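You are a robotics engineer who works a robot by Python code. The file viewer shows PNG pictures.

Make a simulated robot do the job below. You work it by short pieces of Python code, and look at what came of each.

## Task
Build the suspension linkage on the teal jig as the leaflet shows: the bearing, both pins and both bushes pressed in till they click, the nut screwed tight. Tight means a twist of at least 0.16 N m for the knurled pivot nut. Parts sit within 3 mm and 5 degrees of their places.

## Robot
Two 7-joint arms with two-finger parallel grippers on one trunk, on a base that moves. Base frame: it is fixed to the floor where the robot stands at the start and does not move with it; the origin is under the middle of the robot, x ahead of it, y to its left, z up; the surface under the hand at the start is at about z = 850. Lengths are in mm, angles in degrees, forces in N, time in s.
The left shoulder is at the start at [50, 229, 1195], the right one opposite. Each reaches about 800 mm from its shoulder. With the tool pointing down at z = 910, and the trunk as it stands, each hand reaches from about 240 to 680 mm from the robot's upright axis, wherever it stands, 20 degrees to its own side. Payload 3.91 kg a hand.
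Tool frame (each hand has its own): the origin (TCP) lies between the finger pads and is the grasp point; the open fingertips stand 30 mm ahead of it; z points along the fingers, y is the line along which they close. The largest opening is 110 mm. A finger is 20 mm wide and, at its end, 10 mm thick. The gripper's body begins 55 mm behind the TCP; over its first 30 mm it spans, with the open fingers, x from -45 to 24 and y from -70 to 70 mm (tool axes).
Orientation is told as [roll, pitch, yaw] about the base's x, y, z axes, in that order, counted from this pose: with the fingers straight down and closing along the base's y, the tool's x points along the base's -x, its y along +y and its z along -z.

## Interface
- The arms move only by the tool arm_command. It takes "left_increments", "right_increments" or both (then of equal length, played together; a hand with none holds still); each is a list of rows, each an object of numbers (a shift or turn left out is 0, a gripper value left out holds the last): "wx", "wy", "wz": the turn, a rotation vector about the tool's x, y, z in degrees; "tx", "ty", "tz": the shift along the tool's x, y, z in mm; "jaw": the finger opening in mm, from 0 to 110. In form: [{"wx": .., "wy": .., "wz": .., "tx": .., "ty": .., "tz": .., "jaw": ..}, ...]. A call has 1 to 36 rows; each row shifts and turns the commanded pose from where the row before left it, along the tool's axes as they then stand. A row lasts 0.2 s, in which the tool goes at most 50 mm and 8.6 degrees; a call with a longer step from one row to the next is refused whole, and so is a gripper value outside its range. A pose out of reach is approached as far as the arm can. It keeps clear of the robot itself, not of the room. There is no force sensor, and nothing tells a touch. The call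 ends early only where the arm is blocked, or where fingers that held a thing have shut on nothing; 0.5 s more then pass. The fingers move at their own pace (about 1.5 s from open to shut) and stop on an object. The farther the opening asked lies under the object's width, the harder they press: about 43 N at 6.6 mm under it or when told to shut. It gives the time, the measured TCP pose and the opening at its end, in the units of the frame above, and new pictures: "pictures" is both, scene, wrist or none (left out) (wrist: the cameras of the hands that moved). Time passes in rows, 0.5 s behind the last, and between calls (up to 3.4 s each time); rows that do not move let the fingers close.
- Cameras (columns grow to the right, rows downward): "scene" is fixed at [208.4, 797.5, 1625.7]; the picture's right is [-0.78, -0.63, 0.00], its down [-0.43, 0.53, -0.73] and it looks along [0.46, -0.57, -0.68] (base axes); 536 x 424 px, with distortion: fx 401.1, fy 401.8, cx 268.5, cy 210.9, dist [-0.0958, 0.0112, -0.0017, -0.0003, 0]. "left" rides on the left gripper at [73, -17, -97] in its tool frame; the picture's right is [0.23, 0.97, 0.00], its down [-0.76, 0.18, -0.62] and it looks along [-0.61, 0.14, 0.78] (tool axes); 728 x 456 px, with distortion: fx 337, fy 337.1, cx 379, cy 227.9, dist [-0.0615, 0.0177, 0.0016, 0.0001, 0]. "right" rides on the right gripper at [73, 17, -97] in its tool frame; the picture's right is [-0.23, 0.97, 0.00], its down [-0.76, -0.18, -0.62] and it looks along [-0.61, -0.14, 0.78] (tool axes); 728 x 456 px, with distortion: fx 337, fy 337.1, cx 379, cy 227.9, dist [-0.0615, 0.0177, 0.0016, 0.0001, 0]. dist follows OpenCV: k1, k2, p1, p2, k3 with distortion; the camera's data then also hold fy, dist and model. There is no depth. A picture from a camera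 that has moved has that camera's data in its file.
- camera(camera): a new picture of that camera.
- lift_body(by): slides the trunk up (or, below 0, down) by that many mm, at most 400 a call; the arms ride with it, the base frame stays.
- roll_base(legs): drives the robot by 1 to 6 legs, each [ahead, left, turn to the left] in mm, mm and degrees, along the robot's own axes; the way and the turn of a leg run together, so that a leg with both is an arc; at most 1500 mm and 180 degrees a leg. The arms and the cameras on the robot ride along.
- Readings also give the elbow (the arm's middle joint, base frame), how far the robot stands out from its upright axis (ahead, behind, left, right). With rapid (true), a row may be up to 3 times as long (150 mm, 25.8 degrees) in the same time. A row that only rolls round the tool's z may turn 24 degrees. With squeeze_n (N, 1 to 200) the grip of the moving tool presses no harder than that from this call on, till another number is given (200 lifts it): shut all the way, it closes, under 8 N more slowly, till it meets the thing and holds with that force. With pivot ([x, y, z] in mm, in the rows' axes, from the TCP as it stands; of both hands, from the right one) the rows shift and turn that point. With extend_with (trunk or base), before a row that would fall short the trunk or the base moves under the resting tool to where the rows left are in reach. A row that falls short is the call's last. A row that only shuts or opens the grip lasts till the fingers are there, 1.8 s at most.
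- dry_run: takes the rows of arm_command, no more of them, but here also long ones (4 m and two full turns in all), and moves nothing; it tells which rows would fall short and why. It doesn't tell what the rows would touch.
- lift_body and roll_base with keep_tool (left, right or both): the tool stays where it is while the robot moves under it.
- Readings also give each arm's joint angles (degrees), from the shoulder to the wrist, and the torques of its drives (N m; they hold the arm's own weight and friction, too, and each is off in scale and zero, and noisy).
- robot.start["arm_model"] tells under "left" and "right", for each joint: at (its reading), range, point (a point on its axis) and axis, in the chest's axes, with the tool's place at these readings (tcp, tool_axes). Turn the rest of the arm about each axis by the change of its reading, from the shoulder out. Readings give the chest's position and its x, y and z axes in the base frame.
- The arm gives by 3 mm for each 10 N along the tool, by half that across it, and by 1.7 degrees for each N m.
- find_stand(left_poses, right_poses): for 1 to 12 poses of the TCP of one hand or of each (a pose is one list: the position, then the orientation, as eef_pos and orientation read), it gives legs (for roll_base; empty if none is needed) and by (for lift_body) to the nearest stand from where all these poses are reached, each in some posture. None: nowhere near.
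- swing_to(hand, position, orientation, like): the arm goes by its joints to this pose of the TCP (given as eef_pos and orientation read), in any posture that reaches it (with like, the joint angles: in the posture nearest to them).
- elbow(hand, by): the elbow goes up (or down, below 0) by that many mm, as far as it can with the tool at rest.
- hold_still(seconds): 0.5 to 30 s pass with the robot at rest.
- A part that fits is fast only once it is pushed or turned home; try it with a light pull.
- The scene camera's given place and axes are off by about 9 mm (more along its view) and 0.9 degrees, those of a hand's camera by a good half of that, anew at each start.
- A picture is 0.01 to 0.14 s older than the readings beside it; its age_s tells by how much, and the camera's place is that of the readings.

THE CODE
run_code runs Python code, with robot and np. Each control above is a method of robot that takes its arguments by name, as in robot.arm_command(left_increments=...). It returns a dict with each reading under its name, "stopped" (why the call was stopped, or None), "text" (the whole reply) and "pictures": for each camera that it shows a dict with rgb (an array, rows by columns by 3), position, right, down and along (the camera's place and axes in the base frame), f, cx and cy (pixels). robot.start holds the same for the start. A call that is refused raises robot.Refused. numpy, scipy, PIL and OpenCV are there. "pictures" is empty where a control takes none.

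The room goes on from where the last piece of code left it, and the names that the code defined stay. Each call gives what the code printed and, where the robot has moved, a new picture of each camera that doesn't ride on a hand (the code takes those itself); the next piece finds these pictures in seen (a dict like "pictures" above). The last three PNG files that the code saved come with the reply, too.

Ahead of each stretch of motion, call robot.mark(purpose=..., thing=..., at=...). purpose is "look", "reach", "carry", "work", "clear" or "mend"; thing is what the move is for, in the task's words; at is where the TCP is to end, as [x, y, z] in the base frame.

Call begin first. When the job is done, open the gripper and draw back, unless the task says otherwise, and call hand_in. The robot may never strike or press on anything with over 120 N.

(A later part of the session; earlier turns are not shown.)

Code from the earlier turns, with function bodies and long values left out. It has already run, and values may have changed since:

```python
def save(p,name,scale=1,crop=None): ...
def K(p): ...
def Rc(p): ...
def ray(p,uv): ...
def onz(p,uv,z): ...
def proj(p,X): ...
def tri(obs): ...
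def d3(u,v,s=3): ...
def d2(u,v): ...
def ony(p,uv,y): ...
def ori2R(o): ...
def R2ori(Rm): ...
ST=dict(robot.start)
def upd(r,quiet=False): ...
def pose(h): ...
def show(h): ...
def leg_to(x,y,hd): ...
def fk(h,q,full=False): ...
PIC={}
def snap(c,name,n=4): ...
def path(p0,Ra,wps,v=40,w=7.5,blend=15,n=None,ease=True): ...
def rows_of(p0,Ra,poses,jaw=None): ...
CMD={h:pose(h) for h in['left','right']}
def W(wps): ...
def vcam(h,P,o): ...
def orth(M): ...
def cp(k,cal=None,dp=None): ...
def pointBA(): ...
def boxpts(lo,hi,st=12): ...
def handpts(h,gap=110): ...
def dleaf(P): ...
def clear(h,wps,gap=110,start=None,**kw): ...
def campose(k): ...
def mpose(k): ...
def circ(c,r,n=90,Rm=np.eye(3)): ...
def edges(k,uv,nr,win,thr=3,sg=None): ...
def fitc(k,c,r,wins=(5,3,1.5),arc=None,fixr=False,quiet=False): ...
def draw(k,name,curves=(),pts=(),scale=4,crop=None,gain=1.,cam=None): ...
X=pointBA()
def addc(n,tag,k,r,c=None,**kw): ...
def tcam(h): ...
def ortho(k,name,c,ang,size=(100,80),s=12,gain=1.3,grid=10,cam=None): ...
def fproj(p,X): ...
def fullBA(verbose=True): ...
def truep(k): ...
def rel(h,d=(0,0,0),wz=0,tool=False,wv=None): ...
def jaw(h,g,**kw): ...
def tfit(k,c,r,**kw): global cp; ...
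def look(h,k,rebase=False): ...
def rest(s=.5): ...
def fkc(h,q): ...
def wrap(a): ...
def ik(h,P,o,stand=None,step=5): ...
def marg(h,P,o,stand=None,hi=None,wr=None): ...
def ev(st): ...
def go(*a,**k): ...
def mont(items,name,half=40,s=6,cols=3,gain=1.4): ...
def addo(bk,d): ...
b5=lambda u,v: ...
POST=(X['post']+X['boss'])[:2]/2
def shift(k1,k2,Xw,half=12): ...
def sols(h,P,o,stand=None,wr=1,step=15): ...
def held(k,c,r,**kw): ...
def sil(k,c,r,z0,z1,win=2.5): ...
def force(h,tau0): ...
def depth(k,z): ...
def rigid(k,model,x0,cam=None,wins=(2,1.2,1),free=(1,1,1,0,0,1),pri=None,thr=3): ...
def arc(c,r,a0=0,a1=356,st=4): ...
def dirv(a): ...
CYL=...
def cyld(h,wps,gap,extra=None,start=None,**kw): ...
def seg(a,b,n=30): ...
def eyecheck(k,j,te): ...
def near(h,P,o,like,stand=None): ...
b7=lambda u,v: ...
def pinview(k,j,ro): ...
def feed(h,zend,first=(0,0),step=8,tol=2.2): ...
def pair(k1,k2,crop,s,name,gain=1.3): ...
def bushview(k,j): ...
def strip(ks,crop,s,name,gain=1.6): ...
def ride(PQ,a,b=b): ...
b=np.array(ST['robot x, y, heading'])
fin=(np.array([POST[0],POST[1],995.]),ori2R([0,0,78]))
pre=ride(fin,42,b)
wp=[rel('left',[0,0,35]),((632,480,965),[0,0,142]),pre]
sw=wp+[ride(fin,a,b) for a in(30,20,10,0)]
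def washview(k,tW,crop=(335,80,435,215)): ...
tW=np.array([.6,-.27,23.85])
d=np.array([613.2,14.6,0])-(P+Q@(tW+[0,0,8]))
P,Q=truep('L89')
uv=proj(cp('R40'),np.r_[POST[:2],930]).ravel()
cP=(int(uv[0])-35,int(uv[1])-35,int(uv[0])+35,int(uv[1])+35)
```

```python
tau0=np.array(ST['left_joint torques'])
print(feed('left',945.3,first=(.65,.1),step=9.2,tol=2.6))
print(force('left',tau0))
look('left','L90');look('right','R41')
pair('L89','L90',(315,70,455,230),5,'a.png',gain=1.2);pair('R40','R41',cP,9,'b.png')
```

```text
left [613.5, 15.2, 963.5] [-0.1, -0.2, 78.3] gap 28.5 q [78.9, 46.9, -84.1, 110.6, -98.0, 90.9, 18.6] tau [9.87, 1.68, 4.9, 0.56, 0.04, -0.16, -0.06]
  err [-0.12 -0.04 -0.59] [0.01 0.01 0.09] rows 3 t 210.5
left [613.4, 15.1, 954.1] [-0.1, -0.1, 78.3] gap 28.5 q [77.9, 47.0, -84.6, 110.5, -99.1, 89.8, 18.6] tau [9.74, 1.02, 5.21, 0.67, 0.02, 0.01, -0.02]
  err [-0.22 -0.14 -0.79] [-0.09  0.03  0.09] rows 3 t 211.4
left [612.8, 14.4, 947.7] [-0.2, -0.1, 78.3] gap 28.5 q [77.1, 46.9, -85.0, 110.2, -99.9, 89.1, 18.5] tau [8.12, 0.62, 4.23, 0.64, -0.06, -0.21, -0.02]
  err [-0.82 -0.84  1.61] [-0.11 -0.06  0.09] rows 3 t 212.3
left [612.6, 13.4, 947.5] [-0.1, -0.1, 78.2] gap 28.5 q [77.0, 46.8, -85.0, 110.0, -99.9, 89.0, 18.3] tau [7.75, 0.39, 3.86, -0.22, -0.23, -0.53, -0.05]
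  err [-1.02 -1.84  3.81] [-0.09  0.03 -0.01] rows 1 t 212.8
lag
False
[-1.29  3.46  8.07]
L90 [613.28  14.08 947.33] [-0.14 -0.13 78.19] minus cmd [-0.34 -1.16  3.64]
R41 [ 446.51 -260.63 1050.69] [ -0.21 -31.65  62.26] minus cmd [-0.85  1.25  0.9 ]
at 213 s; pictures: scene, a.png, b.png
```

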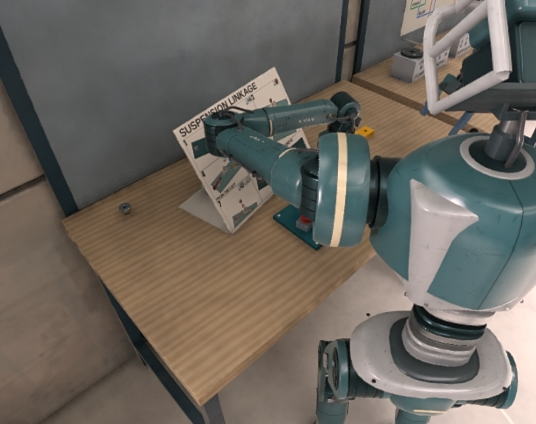

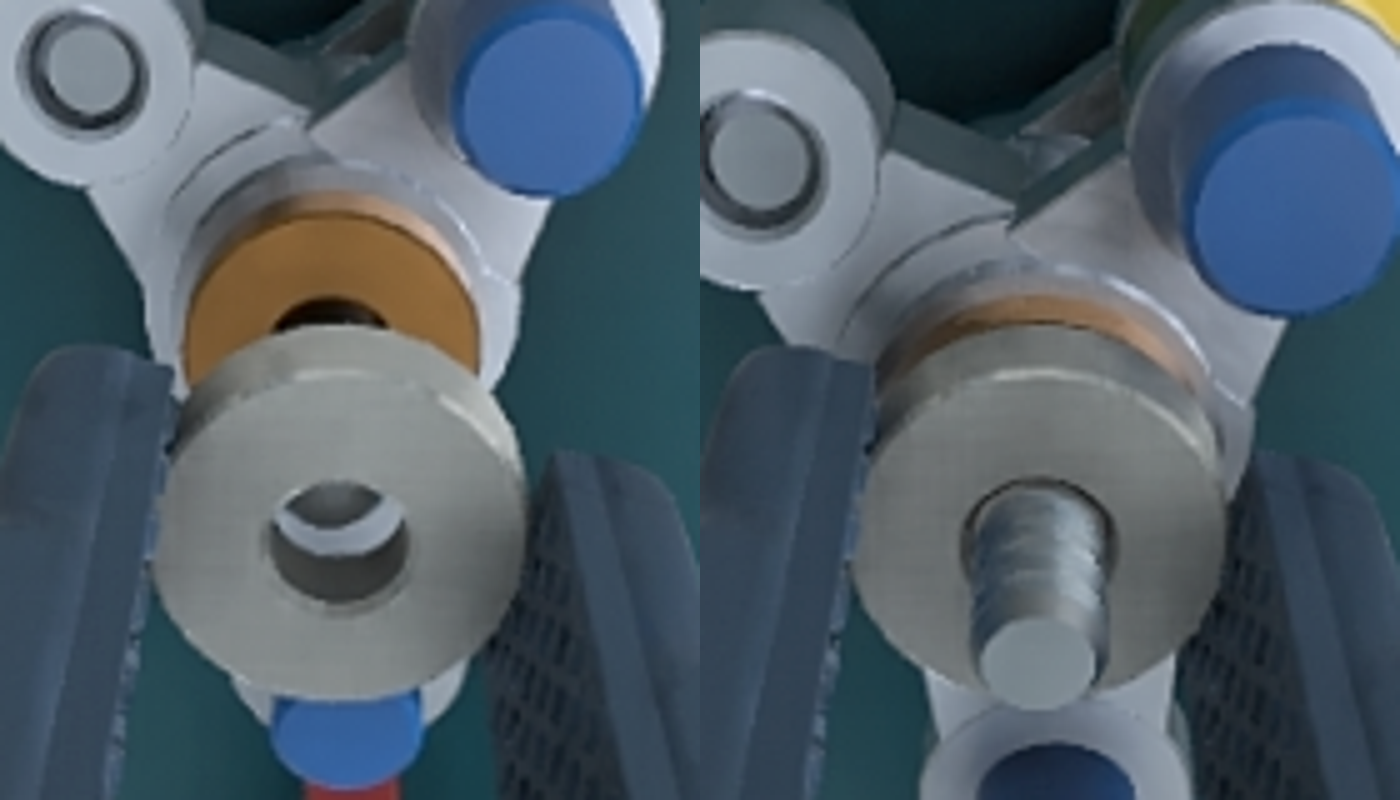

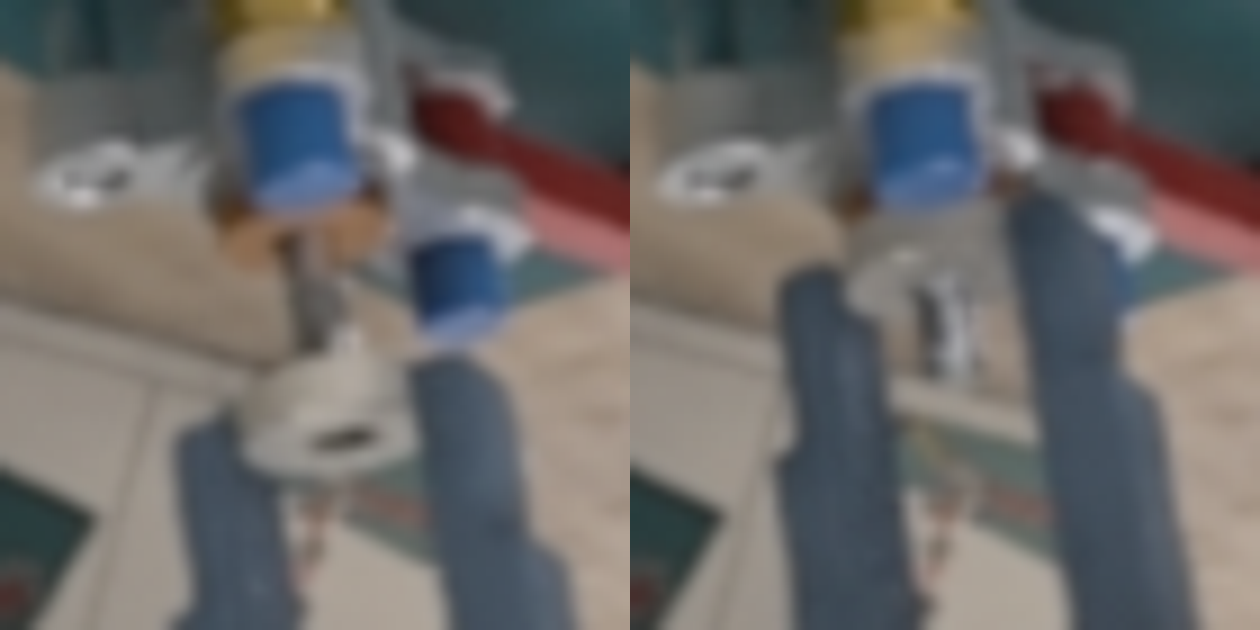

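```python
robot.mark(purpose='clear',thing='white washer',at=[613.4,14.5,990])
r=upd(robot.arm_command(left_increments=[{'tz':-3.2},{'jaw':52}]));CMD['left']=rel('left',[0,0,-3.2],tool=True);show('left')
look('left','L91');look('right','R42')
pair('L90','L91',(315,70,455,230),5,'a.png',gain=1.2);pair('R41','R42',cP,9,'b.png')
w=fitc('L91',(613.4,14,923),14.57,wins=(2,1,1),arc=(20,160));p=fitc('L91',(613.4,14,938.2),4,wins=(3,1.5,1))
w=fitc('L90',(613.4,14,923),14.57,wins=(2,1,1),arc=(20,160));p=fitc('L90',(613.4,14,938.2),4,wins=(3,1.5,1))
```

```text
left [611.7, 15.3, 946.0] [0.0, -0.1, 78.2] gap 52.3 q [76.9, 46.9, -85.1, 110.1, -100.0, 89.0, 18.4] tau [10.06, 0.61, 5.14, 1.12, 0.05, -0.03, -0.01]
L91 [612.55  15.01 945.55] [-0.06 -0.18 78.23] minus cmd [-1.06 -0.22 -1.34]
R42 [ 446.98 -261.14 1049.46] [ -0.08 -31.64  62.22] minus cmd [-0.38  0.74 -0.32]
L91 c [613.04  14.8  923.  ] r 14.35 n 26 rms 0.13
L91 c [612.69  14.76 938.2 ] r 4.02 n 84 rms 0.06
L90 c [613.64  13.89 923.  ] r 14.72 n 26 rms 0.07
L90 c [613.47  14.08 938.2 ] r 4.03 n 89 rms 0.05
at 214 s; pictures: scene, a.png, b.png
```

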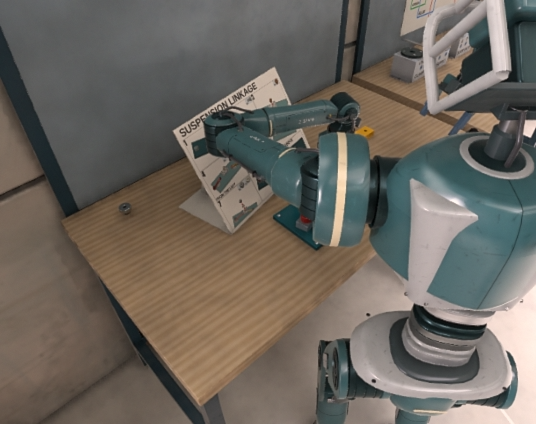

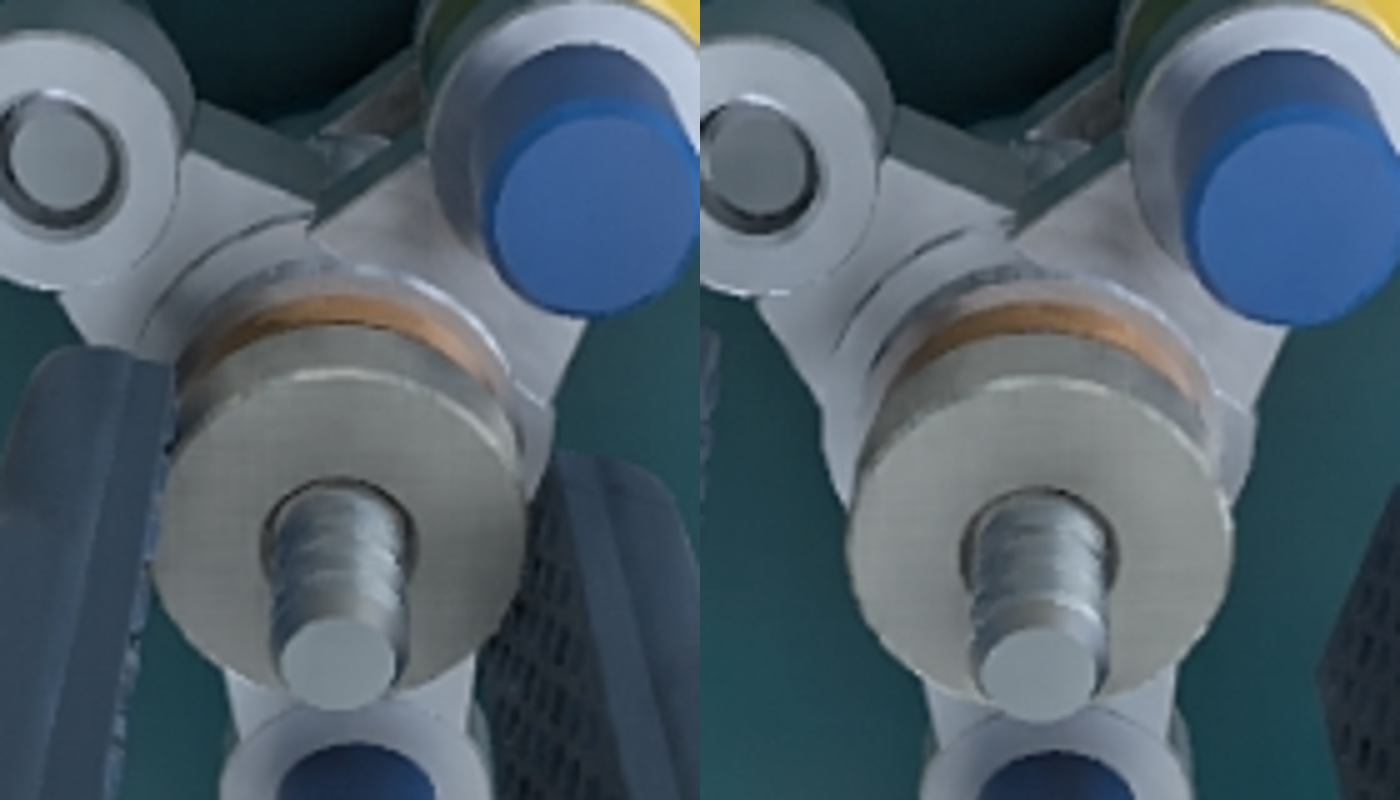

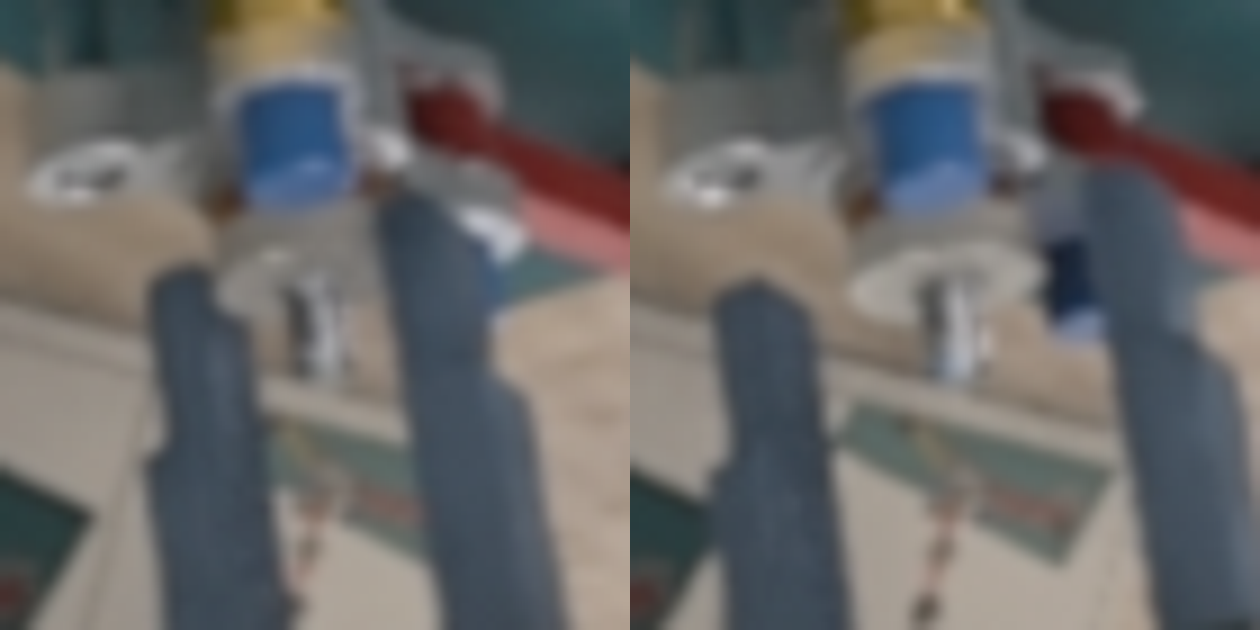

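```python
print([k for k in PIC if k[0] not in 'LR'])
snap('scene','S9')
c=cp('S9');print(proj(c,X['nut']))
save(PIC['S9'],'a.png',6,(30,130,250,270))
print(onz(c,np.array([[63,220.],[120,191],[175,163]]),850))
ks=[]
for k in PIC:
    if k[0]=='L':
        try:
            cam=cp(k);uv=proj(cam,X['nut']).ravel();d=np.linalg.norm(X['nut']-cam['position'])
            if 0<uv[0]<728 and 0<uv[1]<300 and (X['nut']-cam['position'])@cam['along']>0:ks.append((round(d),k,uv))
        except Exception as e: pass
ks.sort(key=lambda a:a[0]);print(ks[:6]);save(PIC[ks[0][1]],'b.png',2)
```

```text
['S1', 'S0']
[123.96 206.43]
[[1144.95  556.47  850.  ]
 [1119.03  379.67  850.  ]
 [1092.5   185.38  850.  ]]
[(322, 'L3', array([60.46, 63.06])), (664, 'L1', array([513.91, 265.27]))]
at 214 s; pictures: a.png, b.png
```

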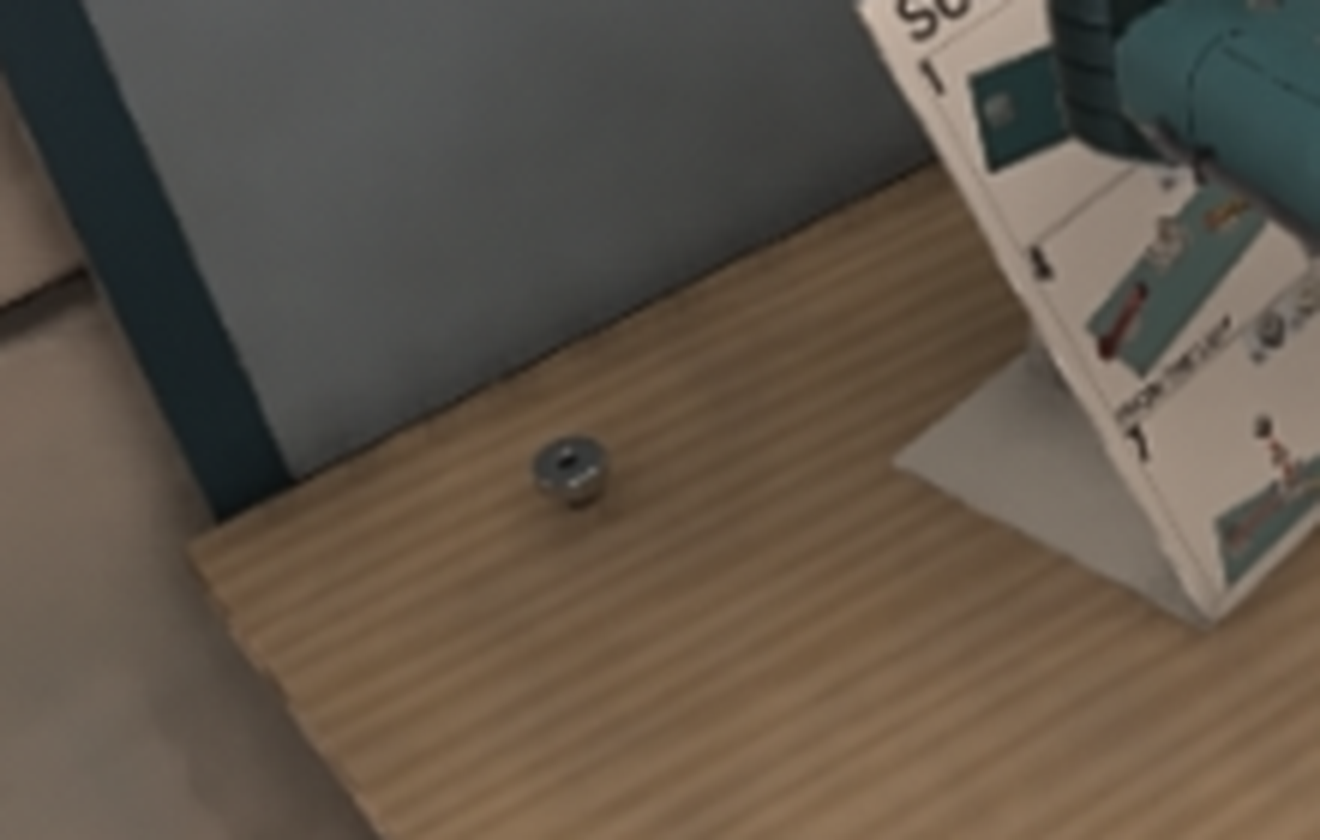

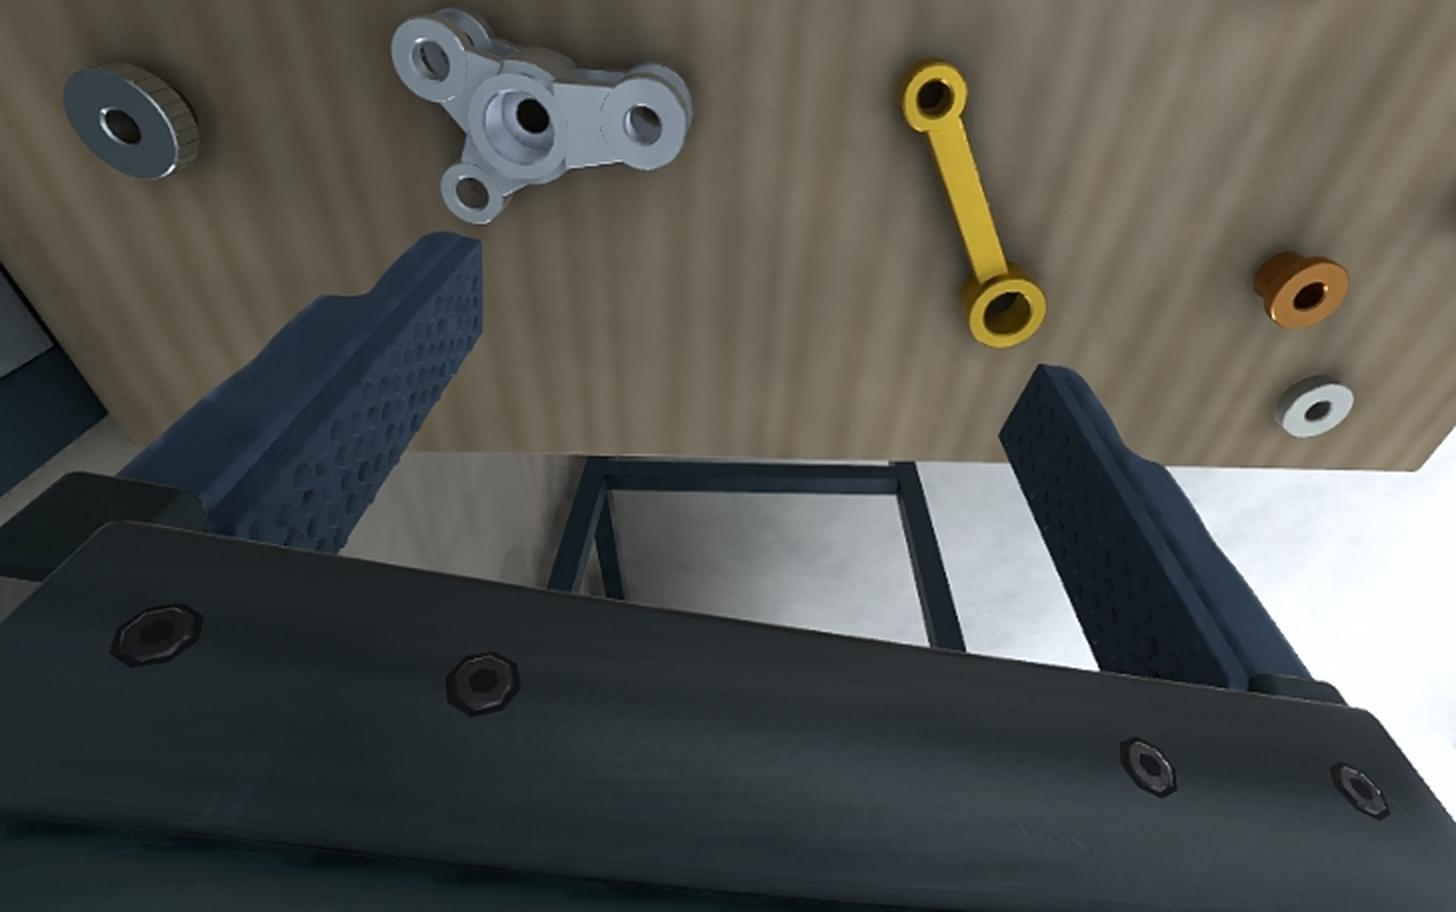

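```python
c=cp('L3');print(onz(c,np.array([[0,131.],[25,171],[53,206]]),850))
print(truep('L3')[0]);n=fitc('L3',X['nut'],16.5,wins=(3,1.5,1));h=fitc('L3',X['nut'],5.5,wins=(2,1.5,1))
draw('L3','b.png',curves=[circ(n[0],17),circ(n[0]-[0,0,10],17),circ(n[0]-[0,0,19],10)],pts=[n[2],h[2]],crop=(20,20,120,100),scale=10,gain=1.6)
P,Q=truep('L91');hp=P+handpts('left',52)@Q.T
draw('R42','a.png',pts=[proj(cp('R42'),hp[::7])],crop=(250,150,650,456),scale=3,gain=1.4)
```

```text
[[1138.74  465.    850.  ]
 [1147.71  501.76  850.  ]
 [1150.39  540.36  850.  ]]
[ 821.31  467.64 1015.13]
L3 c [1032.95  422.79  869.32] r 16.57 n 85 rms 0.12
L3 c [1032.02  422.8   869.32] r 5.36 n 90 rms 0.11
at 214 s; pictures: b.png, a.png
```

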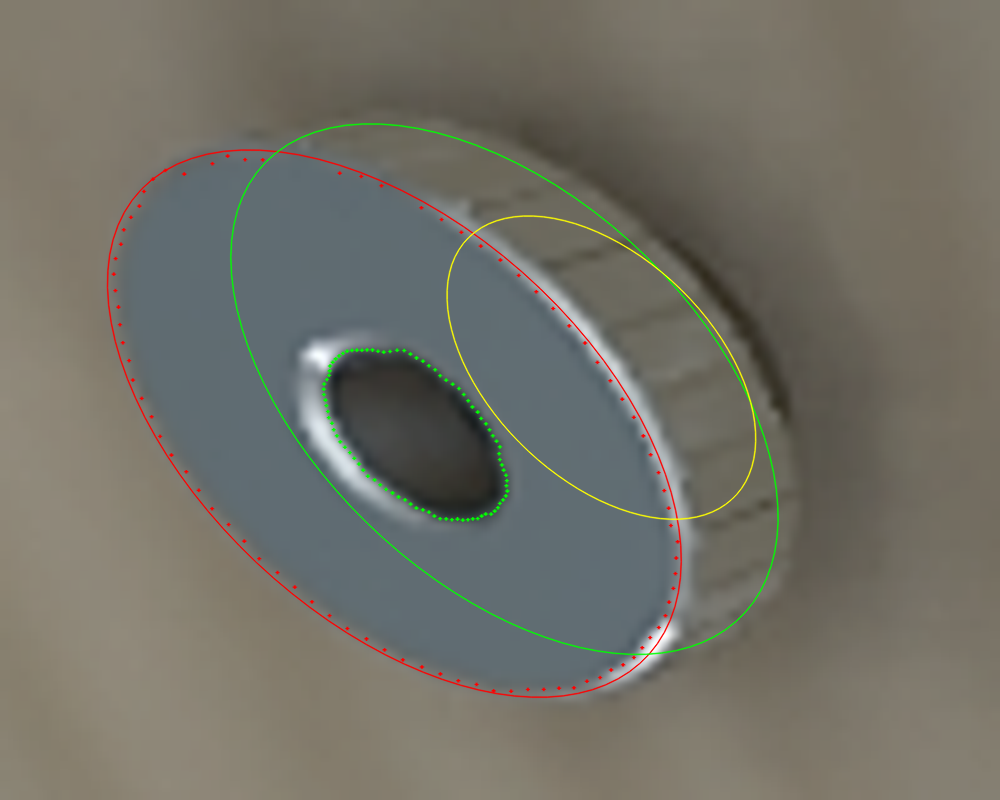

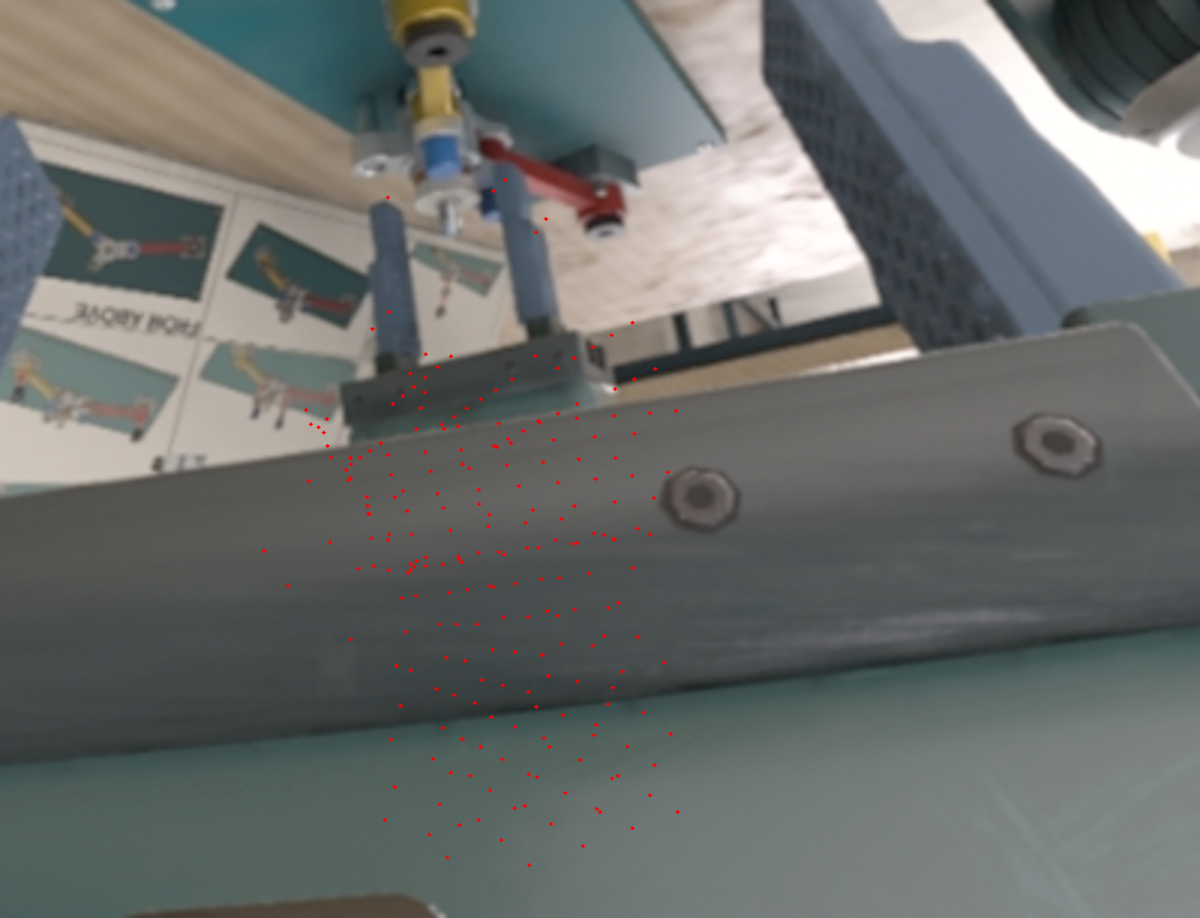

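```python
CYL['washer']=(613.4,14,15,923.5)
def wall(h,wps,gap,start=None,**kw):
    hp=handpts(h,gap);n=dirv(-8)[:2]
    print('wall',round(min(((np.array([1126,423])-(P+hp@Q.T)[:,:2])@n).min() for P,Q in path(*(start or CMD[h]),W(wps),n=80,**kw))))
wp=[rel('left',[0,0,45]),((700,300,985),[0,0,84]),((770,465,975),[0,0,88]),((930,470,945),[0,0,88]),((1032.5,422.8,925),[0,0,88]),((1032.5,422.8,910),[0,0,88])]
cyld('left',wp,52,blend=25);clear('left',wp,52,blend=25);wall('left',wp,52,blend=25)
go(left=wp,blend=25,dry=True)
sols('left',(1032.5,422.8,889),[0,0,88],step=20)
sols('left',(770,465,975),[0,0,88],step=15)
sols('left',(730,380,980),[0,0,88],step=15)
```

```text
{'post': 20.7, 'hub': 8.8, 'R': 20.6, 'Y': 17.8, 'D': 17.9, 'redB': 56.7, 'yelB': 83.6, 'pin1': 22.1, 'pin2': 15.2, 'bush2': 49.0, 'bush1': 86.4, 'washer': 11.0}
leaflet 40 other hand 193 zmin 880.0
wall 15
22 rows every row is in reach
[  32.   67.   -1.   31. -128.   88.  -86.] 27 [ 733.  437. 1100.]
[  35.   72.  -23.   31. -109.   84.  -84.] 29 [ 735.  447. 1119.]
[ 46.  76. -54.  31. -90.  78. -83.] 29 [ 739.  449. 1140.]
[ 68.  77. -94.  31. -70.  73. -84.] 29 [ 744.  445. 1160.]
[  88.   75. -132.   31.  -50.   68.  -87.] 15 [ 749.  434. 1177.]
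[  93.   56.  145.   31.   36.   66. -108.] 2 [ 760.  356. 1186.]
[  87.   52.  130.   31.   57.   70. -112.] 17 [ 759.  340. 1172.]
[  80.   49.  116.   31.   77.   75. -114.] 29 [ 756.  330. 1153.]
[  73.   47.  103.   31.   96.   80. -115.] 29 [ 752.  327. 1132.]
[  65.   47.   89.   31.  116.   85. -113.] 29 [ 748.  332. 1112.]
[  57.   48.   75.   31.  135.   90. -110.] 25 [ 743.  343. 1094.]
[  50.   50.   61.   31.  154.   93. -106.] 10 [ 738.  360. 1082.]
[  33.   61.   17.   31. -147.   92.  -90.] 17 [ 732.  421. 1086.]
[ 157.   32.  107.  120.   31.   27. -138.] 13 [ 658.  363. 1425.]
[ 143.   29.  106.  120.   54.   36. -157.] 15 [ 676.  304. 1401.]
[ 129.   25.  104.  120.   69.   48. -166.] 6 [ 691.  252. 1362.]
[  62.   18.   88.  120.  109.  112. -167.] 3 [ 681.  198. 1058.]
[ 113.  137. -101.  120. -102.  102.  -52.] 10 [ 532.  640. 1108.]
[ 95. 135. -97. 120. -95.  89. -50.] 12 [ 534.  651. 1173.]
[ 77. 134. -92. 120. -88.  76. -50.] 13 [ 542.  646. 1239.]
[ 59. 134. -87. 120. -80.  63. -51.] 13 [ 555.  625. 1300.]
[ 41. 136. -82. 120. -71.  50. -55.] 11 [ 572.  590. 1353.]
[ 24. 138. -78. 120. -57.  38. -63.] 9 [ 592.  543. 1395.]
[  7. 141. -75. 120. -36.  28. -80.] 6 [ 614.  486. 1421.]
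[  -8.  144.  -74.  120.   -3.   24. -108.] 3 [ 637.  425. 1432.]
[ -51.   46.   67.  132. -105.  112.  -34.] 3 [ 567.  608. 1062.]
[ 162.   25.  121.  132.   12.   17. -109.] 8 [ 625.  352. 1451.]
[ 149.   19.  119.  132.   50.   25. -143.] 12 [ 631.  283. 1437.]
[ 137.   12.  116.  132.   67.   37. -157.] 12 [ 634.  220. 1406.]
[ 124.    7.  111.  132.   78.   50. -163.] 9 [ 635.  167. 1359.]
[ 111.    3.  106.  132.   85.   64. -165.] 7 [ 634.  127. 1301.]
[  98.   -0.  100.  132.   90.   78. -166.] 6 [ 630.  104. 1234.]
[  84.   -2.   93.  132.   96.   92. -165.] 7 [ 625.   98. 1164.]
[  71.   -2.   86.  132.  102.  105. -163.] 9 [ 617.  112. 1095.]
[ 129.  134. -113.  132. -105.  112.  -34.] 3 [ 567.  608. 1062.]
[ 110.  129. -105.  132.  -99.   99.  -31.] 12 [ 570.  631. 1129.]
[ 88. 127. -95. 132. -93.  85. -29.] 12 [ 576.  637. 1199.]
[ 66. 127. -83. 132. -88.  71. -29.] 12 [ 583.  623. 1268.]
[ 44. 130. -73. 132. -81.  57. -31.] 12 [ 592.  593. 1331.]
[ 26. 135. -66. 132. -73.  43. -35.] 12 [ 601.  547. 1384.]
[  9. 141. -61. 132. -60.  31. -44.] 6 [ 610.  489. 1423.]
at 214 s; pictures: scene
```

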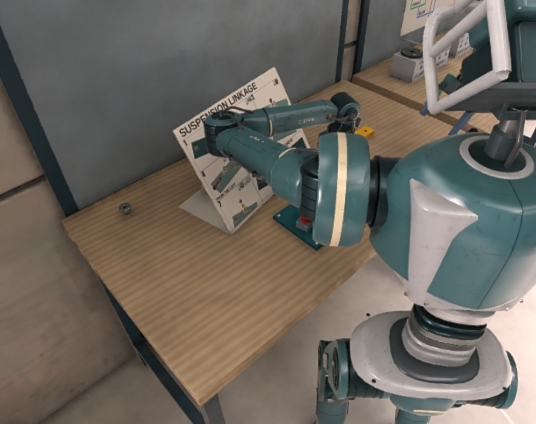

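```python
wp=[rel('left',[0,0,48]),((712,295,992),[0,0,83]),((785,450,978),[0,0,85]),((915,470,948),[0,0,85]),((1031,423,926),[0,0,85]),((1032,422.8,910),[0,0,85])]
cyld('left',wp,52,blend=25);clear('left',wp,52,blend=25);wall('left',wp,52,blend=25)
robot.mark(purpose='reach',thing='knurled pivot nut',at=[1032.5,422.8,889.5])
go(left=wp,blend=25);print(ST['left_elbow'],ST['chest position'])
look('left','L92')
a=fitc('L92',X['nut'],16.5,wins=(4,2,1.2));b_=fitc('L92',a[0],5.5,wins=(3,1.5,1))
draw('L92','a.png',pts=[a[2],b_[2]],crop=(305,50,465,210),scale=6,gain=1.2);save(PIC['L92'],'b.png',1)
```

```text
{'post': 20.7, 'hub': 8.8, 'R': 20.6, 'Y': 17.7, 'D': 17.9, 'redB': 62.2, 'yelB': 83.5, 'pin1': 22.2, 'pin2': 15.2, 'bush2': 54.6, 'bush1': 86.4, 'washer': 11.0}
leaflet 30 other hand 192 zmin 880.0
wall 17
left [1030.8, 424.6, 910.8] [0.0, 0.0, 85.0] gap 52.3 q [74.3, 79.3, -97.3, 34.2, -72.4, 75.0, -85.1] tau [5.59, 4.71, 2.81, -3.03, -0.03, -0.07, -0.04]
  err [-1.2  1.8  0.8] [0. 0. 0.] rows 22 t 218.4
[739.3, 456.5, 1173.7] [226.7, 271.2, 1195.6]
L92 [1030.61  424.19  910.88] [ 0.   -0.02 85.  ] minus cmd [-1.39  1.39  0.88]
L92 c [1030.8   423.8   869.32] r 17.30 n 67 rms 0.11
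L92 c [1030.76  423.48  869.32] r 5.64 n 69 rms 0.09
at 218 s; pictures: scene, a.png, b.png
```

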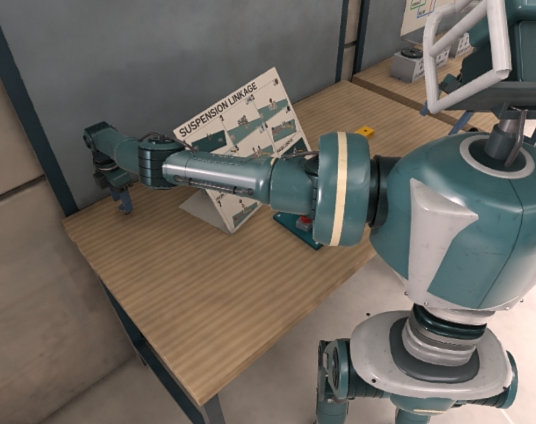

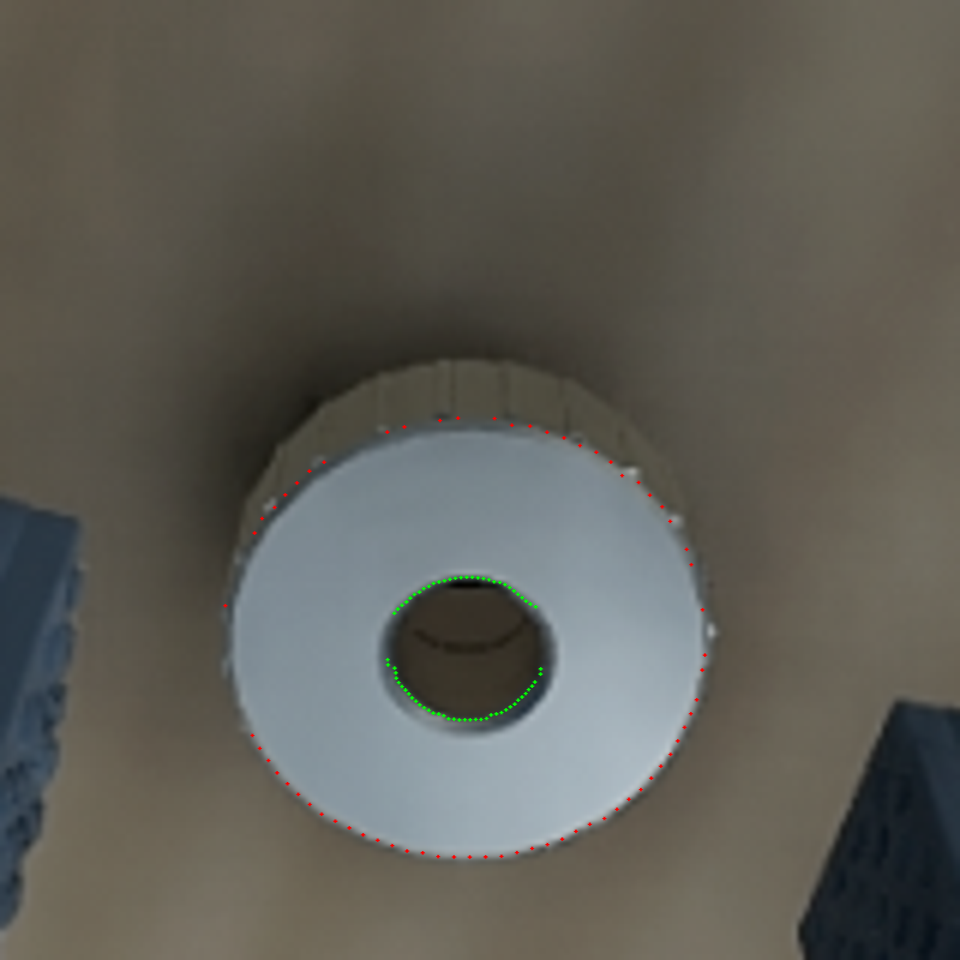

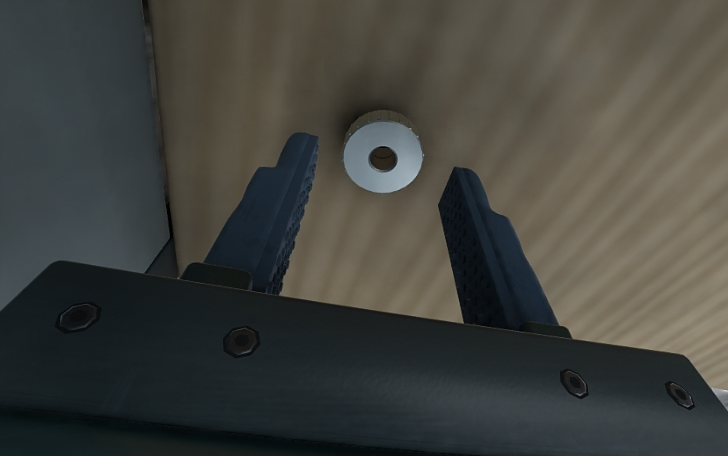

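```python
go(left=[rel('left',[0,-.9,-20.3])],v=8,blend=0,ease=False)
look('left','L93');P=truep('L93')[0]
for z in(868,870,872):
    for k in('L92','L93'):
        c0=onz(cp('L92'),proj(cp('L92'),a[0]),z).ravel()
        f=fitc(k,c0,17.1,wins=(2,1.2,1),arc=(-20,200))
draw('L93','a.png',pts=[f[2]],crop=(315,80,455,230),scale=7,gain=1.2)
```

```text
left [1030.3, 422.1, 889.8] [-0.1, -0.1, 84.9] gap 52.3 q [69.9, 76.8, -97.4, 31.1, -68.8, 72.4, -86.7] tau [5.55, 7.17, 2.44, -3.04, 0.02, -0.1, -0.01]
  err [-1.7  0.2  0.1] [ 0.09 -0.11 -0.1 ] rows 3 t 219.3
L93 [1030.96  421.62  889.68] [-0.1  -0.09 84.87] minus cmd [-1.04 -0.28 -0.02]
L92 c [1030.51  424.92  868.  ] r 17.13 n 56 rms 0.08
L93 c [1030.43  425.12  868.  ] r 17.33 n 36 rms 0.12
L92 c [1030.66  423.9   870.  ] r 16.86 n 56 rms 0.08
L93 c [1030.66  423.81  870.  ] r 17.03 n 38 rms 0.13
L92 c [1030.82  422.85  872.  ] r 16.60 n 56 rms 0.08
L93 c [1030.47  423.45  872.  ] r 16.70 n 56 rms 0.05
at 219 s; pictures: scene, a.png
```

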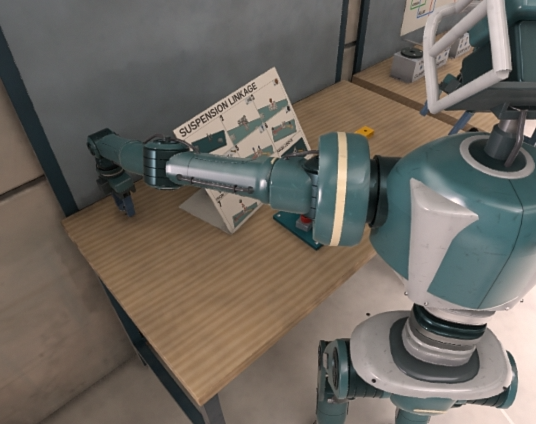

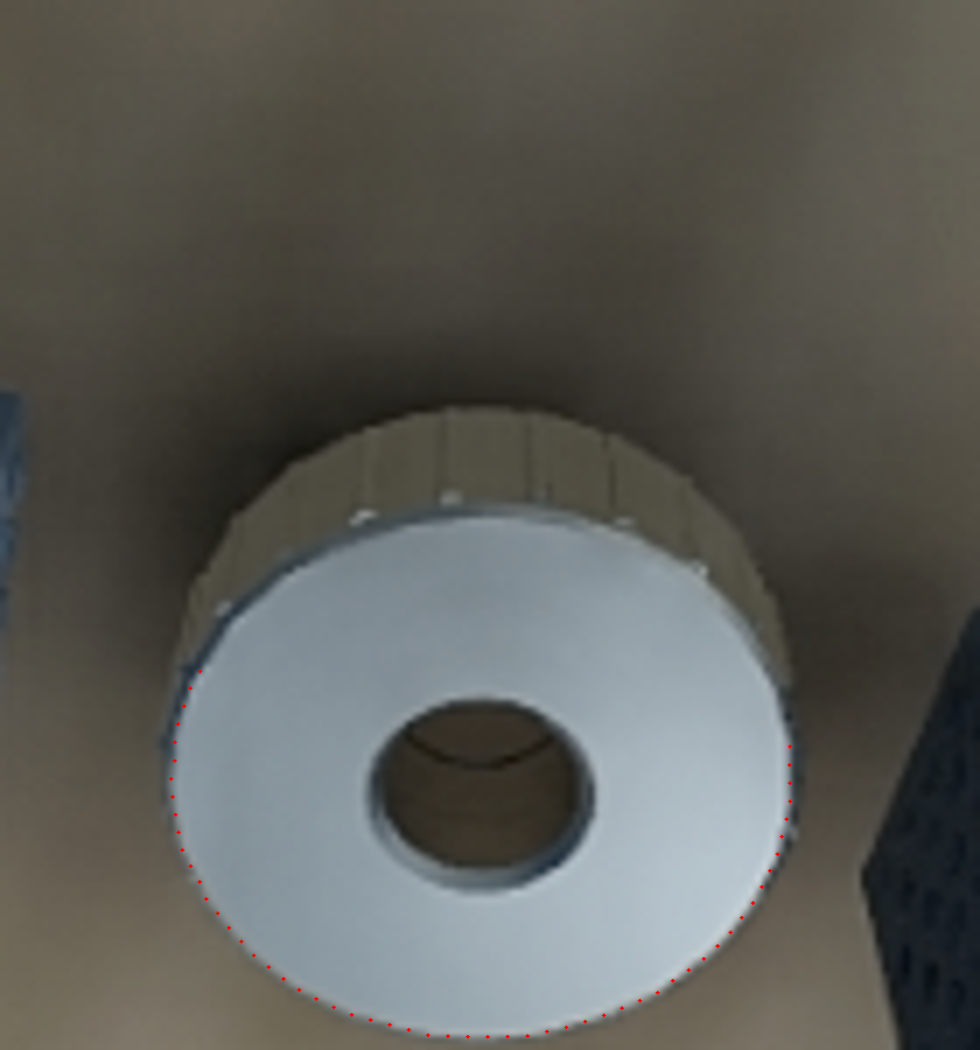

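```python
d=CMD['left'][1].T@np.array([-.3,1.5,0.3])
r=upd(robot.arm_command(left_increments=[dict(tx=float(d[0]),ty=float(d[1]),tz=float(d[2])),{'jaw':0}],squeeze_n=30));CMD['left']=rel('left',d,tool=True);show('left')
look('left','L94');P,Q=truep('L94');t=Q.T@(np.array([1030.6,423.3,871.5])-P)
a2=tfit('L94',t,16.7,wins=(3,1.5,1),arc=(90,250));a3=tfit('L94',a2[0],6.1,wins=(1.2,1,1));a4=tfit('L94',a2[0],16.6,wins=(1,1,1))
draw('L94','a.png',pts=[a2[2],a3[2],a4[2]],crop=(315,100,455,240),scale=7,gain=1.,cam=tcam('left'))
```

```text
left [1031.6, 422.9, 890.0] [-0.1, -0.1, 84.9] gap 33.1 q [69.9, 76.9, -97.3, 30.9, -68.7, 72.4, -86.9] tau [5.38, 7.15, 2.51, -3.03, 0.11, 0.0, -0.01]
L94 [1031.38  422.59  890.03] [-0.11 -0.05 84.94] minus cmd [-0.32 -0.81  0.03]
L94 c [-0.26 -0.04 18.52] r 16.81 n 40 rms 0.05
L94 c [-0.3  -0.05 18.52] r 6.23 n 87 rms 0.05
L94 c [-0.33 -0.02 18.52] r 16.76 n 90 rms 0.06
at 221 s; pictures: scene, a.png
```

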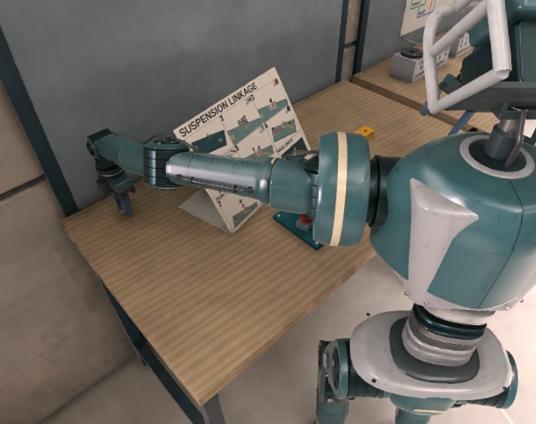

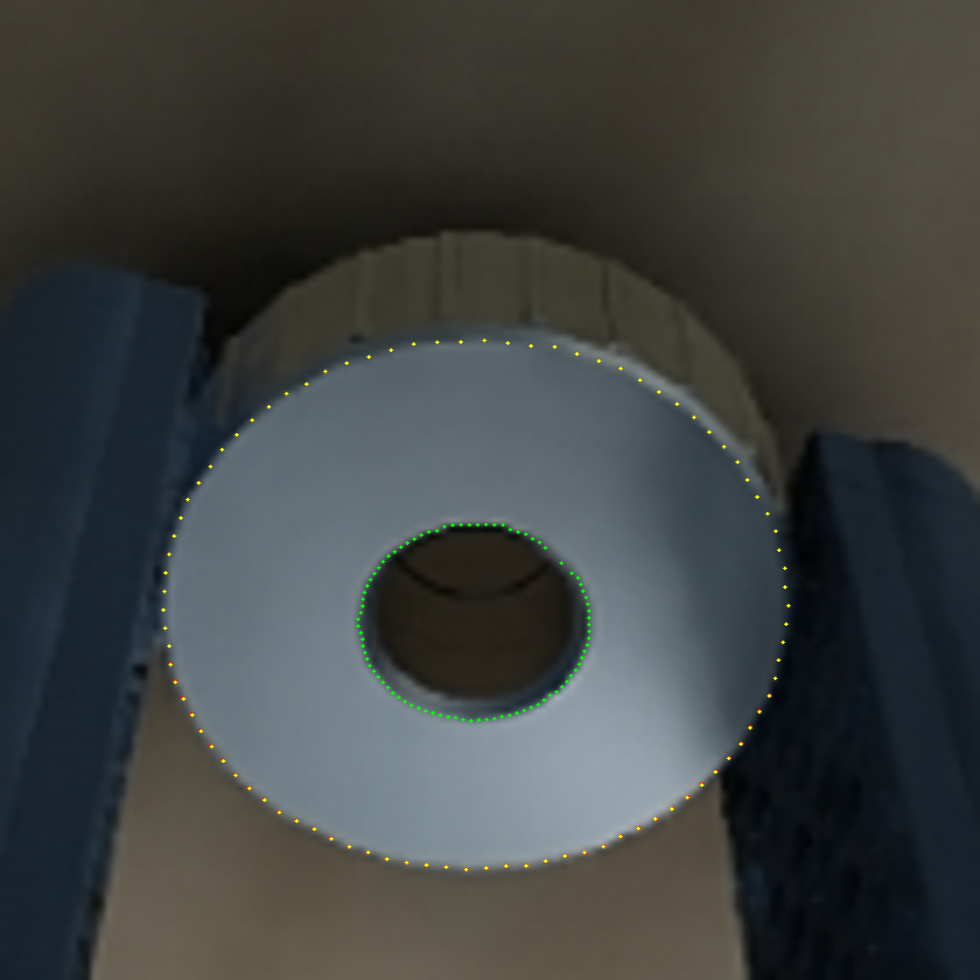

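```python
tN=onz(tcam('left'),proj(tcam('left'),a3[0]),18.).ravel();print(tN)
Q=ori2R([0,0,214]);T=np.r_[613.3,14.3,0]-Q@[tN[0],tN[1],0];T[2]=984
wp=[rel('left',[0,0,30]),((915,480,952),[0,0,92]),((775,460,985),[0,0,112]),((698,295,1000),[0,0,148]),((T[0],T[1],1000),[0,0,214]),(T,[0,0,214])]
ex=circ(tN+[0,0,22.5],11,24)
cyld('left',wp,33,ex,blend=25);clear('left',wp,33,blend=25);wall('left',wp,33,blend=25)
go(left=wp,blend=25,dry=True);sols('left',T,[0,0,214])
```

```text
[ 0.03 -0.13 18.  ]
{'post': 7.6, 'hub': 30.0, 'R': 38.8, 'Y': 39.2, 'D': 43.6, 'redB': 63.5, 'yelB': 98.4, 'pin1': 29.8, 'pin2': 27.2, 'bush2': 58.1, 'bush1': 97.7, 'washer': 20.0}
leaflet 29 other hand 223 zmin 864.9
wall 18
24 rows every row is in reach
[  67.   45.  -66.  111. -102.  102.  153.] 13 [ 738.  281. 1113.]
[ 84.  48. -87. 111. -94.  90. 155.] 17 [ 749.  283. 1175.]
[ 102.   46. -109.  111.  -86.   78.  154.] 18 [ 745.  277. 1237.]
[ 117.   40. -128.  111.  -77.   65.  152.] 19 [ 727.  264. 1296.]
[ 127.   32. -143.  111.  -66.   53.  148.] 4 [ 696.  246. 1347.]
[-63. 140.  52. 111. -77.  65. 152.] 3 [ 727.  264. 1296.]
at 221 s; pictures: scene
```

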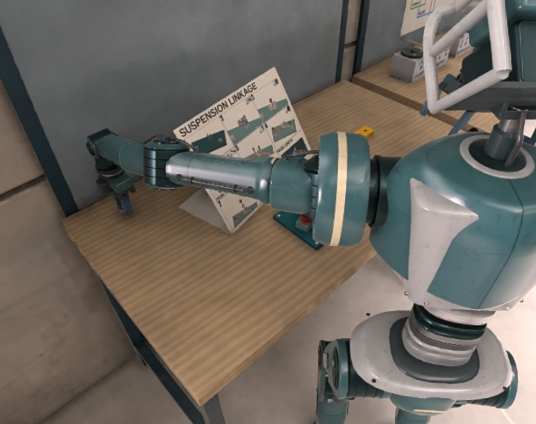

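```python
wp=[rel('left',[0,0,30]),((915,484,952),[0,0,92]),((768,466,985),[0,0,112]),((694,295,1000),[0,0,148]),((T[0],T[1],1000),[0,0,214]),(T,[0,0,214])]
clear('left',wp,33,blend=25)
robot.mark(purpose='carry',thing='knurled pivot nut',at=[float(T[0]),float(T[1]),975.])
go(left=wp,blend=25);rest();print(ST['left_elbow'])
def nutview(k,crop=(325,60,445,235)):
    P,Q=truep(k);t=Q.T@(np.r_[POST[:2],923.3]-P)
    f=tfit(k,t,14.6,wins=(3,1.5,1),arc=(-70,50),fixr=True);n1=tfit(k,tN,16.7,wins=(1.5,1,1));n2=tfit(k,tN,6.2,wins=(1.2,1,1))
    dz=Q.T@[0,0,1.]
    draw(k,'a.png',pts=[f[2],n1[2],n2[2]],curves=[circ(t+dz*15,4)],crop=crop,scale=7,gain=1.2,cam=tcam('left'))
    print('washer world',P+Q@f[0],'nut bottom world',P+Q@(n2[0]+[0,0,22]))
look('left','L95');look('right','R43');nutview('L95')
draw('R43','b.png',crop=(cP[0],cP[1],cP[2],cP[3]+15),scale=10,gain=1.3);save(PIC['L95'],'c.png',4,(240,0,520,240))
```

```text
leaflet 35 other hand 223 zmin 864.9
left [614.4, 13.9, 983.1] [0.0, 0.0, -146.0] gap 33.1 q [77.8, 47.0, -79.2, 111.0, -97.2, 94.5, 154.2] tau [9.95, 1.55, 5.12, 0.6, -0.04, -0.17, -0.04]
  err [ 1.05 -0.28 -0.9 ] [0. 0. 0.] rows 24 t 225.9
[752.0, 283.5, 1151.8]
L95 [613.41  14.05 983.07] [   0.03   -0.1  -146.05] minus cmd [ 0.07 -0.13 -0.93]
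R43 [ 447.08 -261.14 1049.26] [ -0.08 -31.64  62.27] minus cmd [-0.28  0.74 -0.52]
L95 c [-0.55 -0.89 59.77] r 14.60 n 28 rms 0.10
L95 c [ 0.09 -0.12 18.  ] r 16.69 n 87 rms 0.07
L95 c [ 0.18 -0.11 18.  ] r 6.19 n 90 rms 0.04
washer world [612.39  14.4  923.3 ] nut bottom world [613.45  14.19 943.07]
at 226 s; pictures: scene, a.png, b.png, c.png
```

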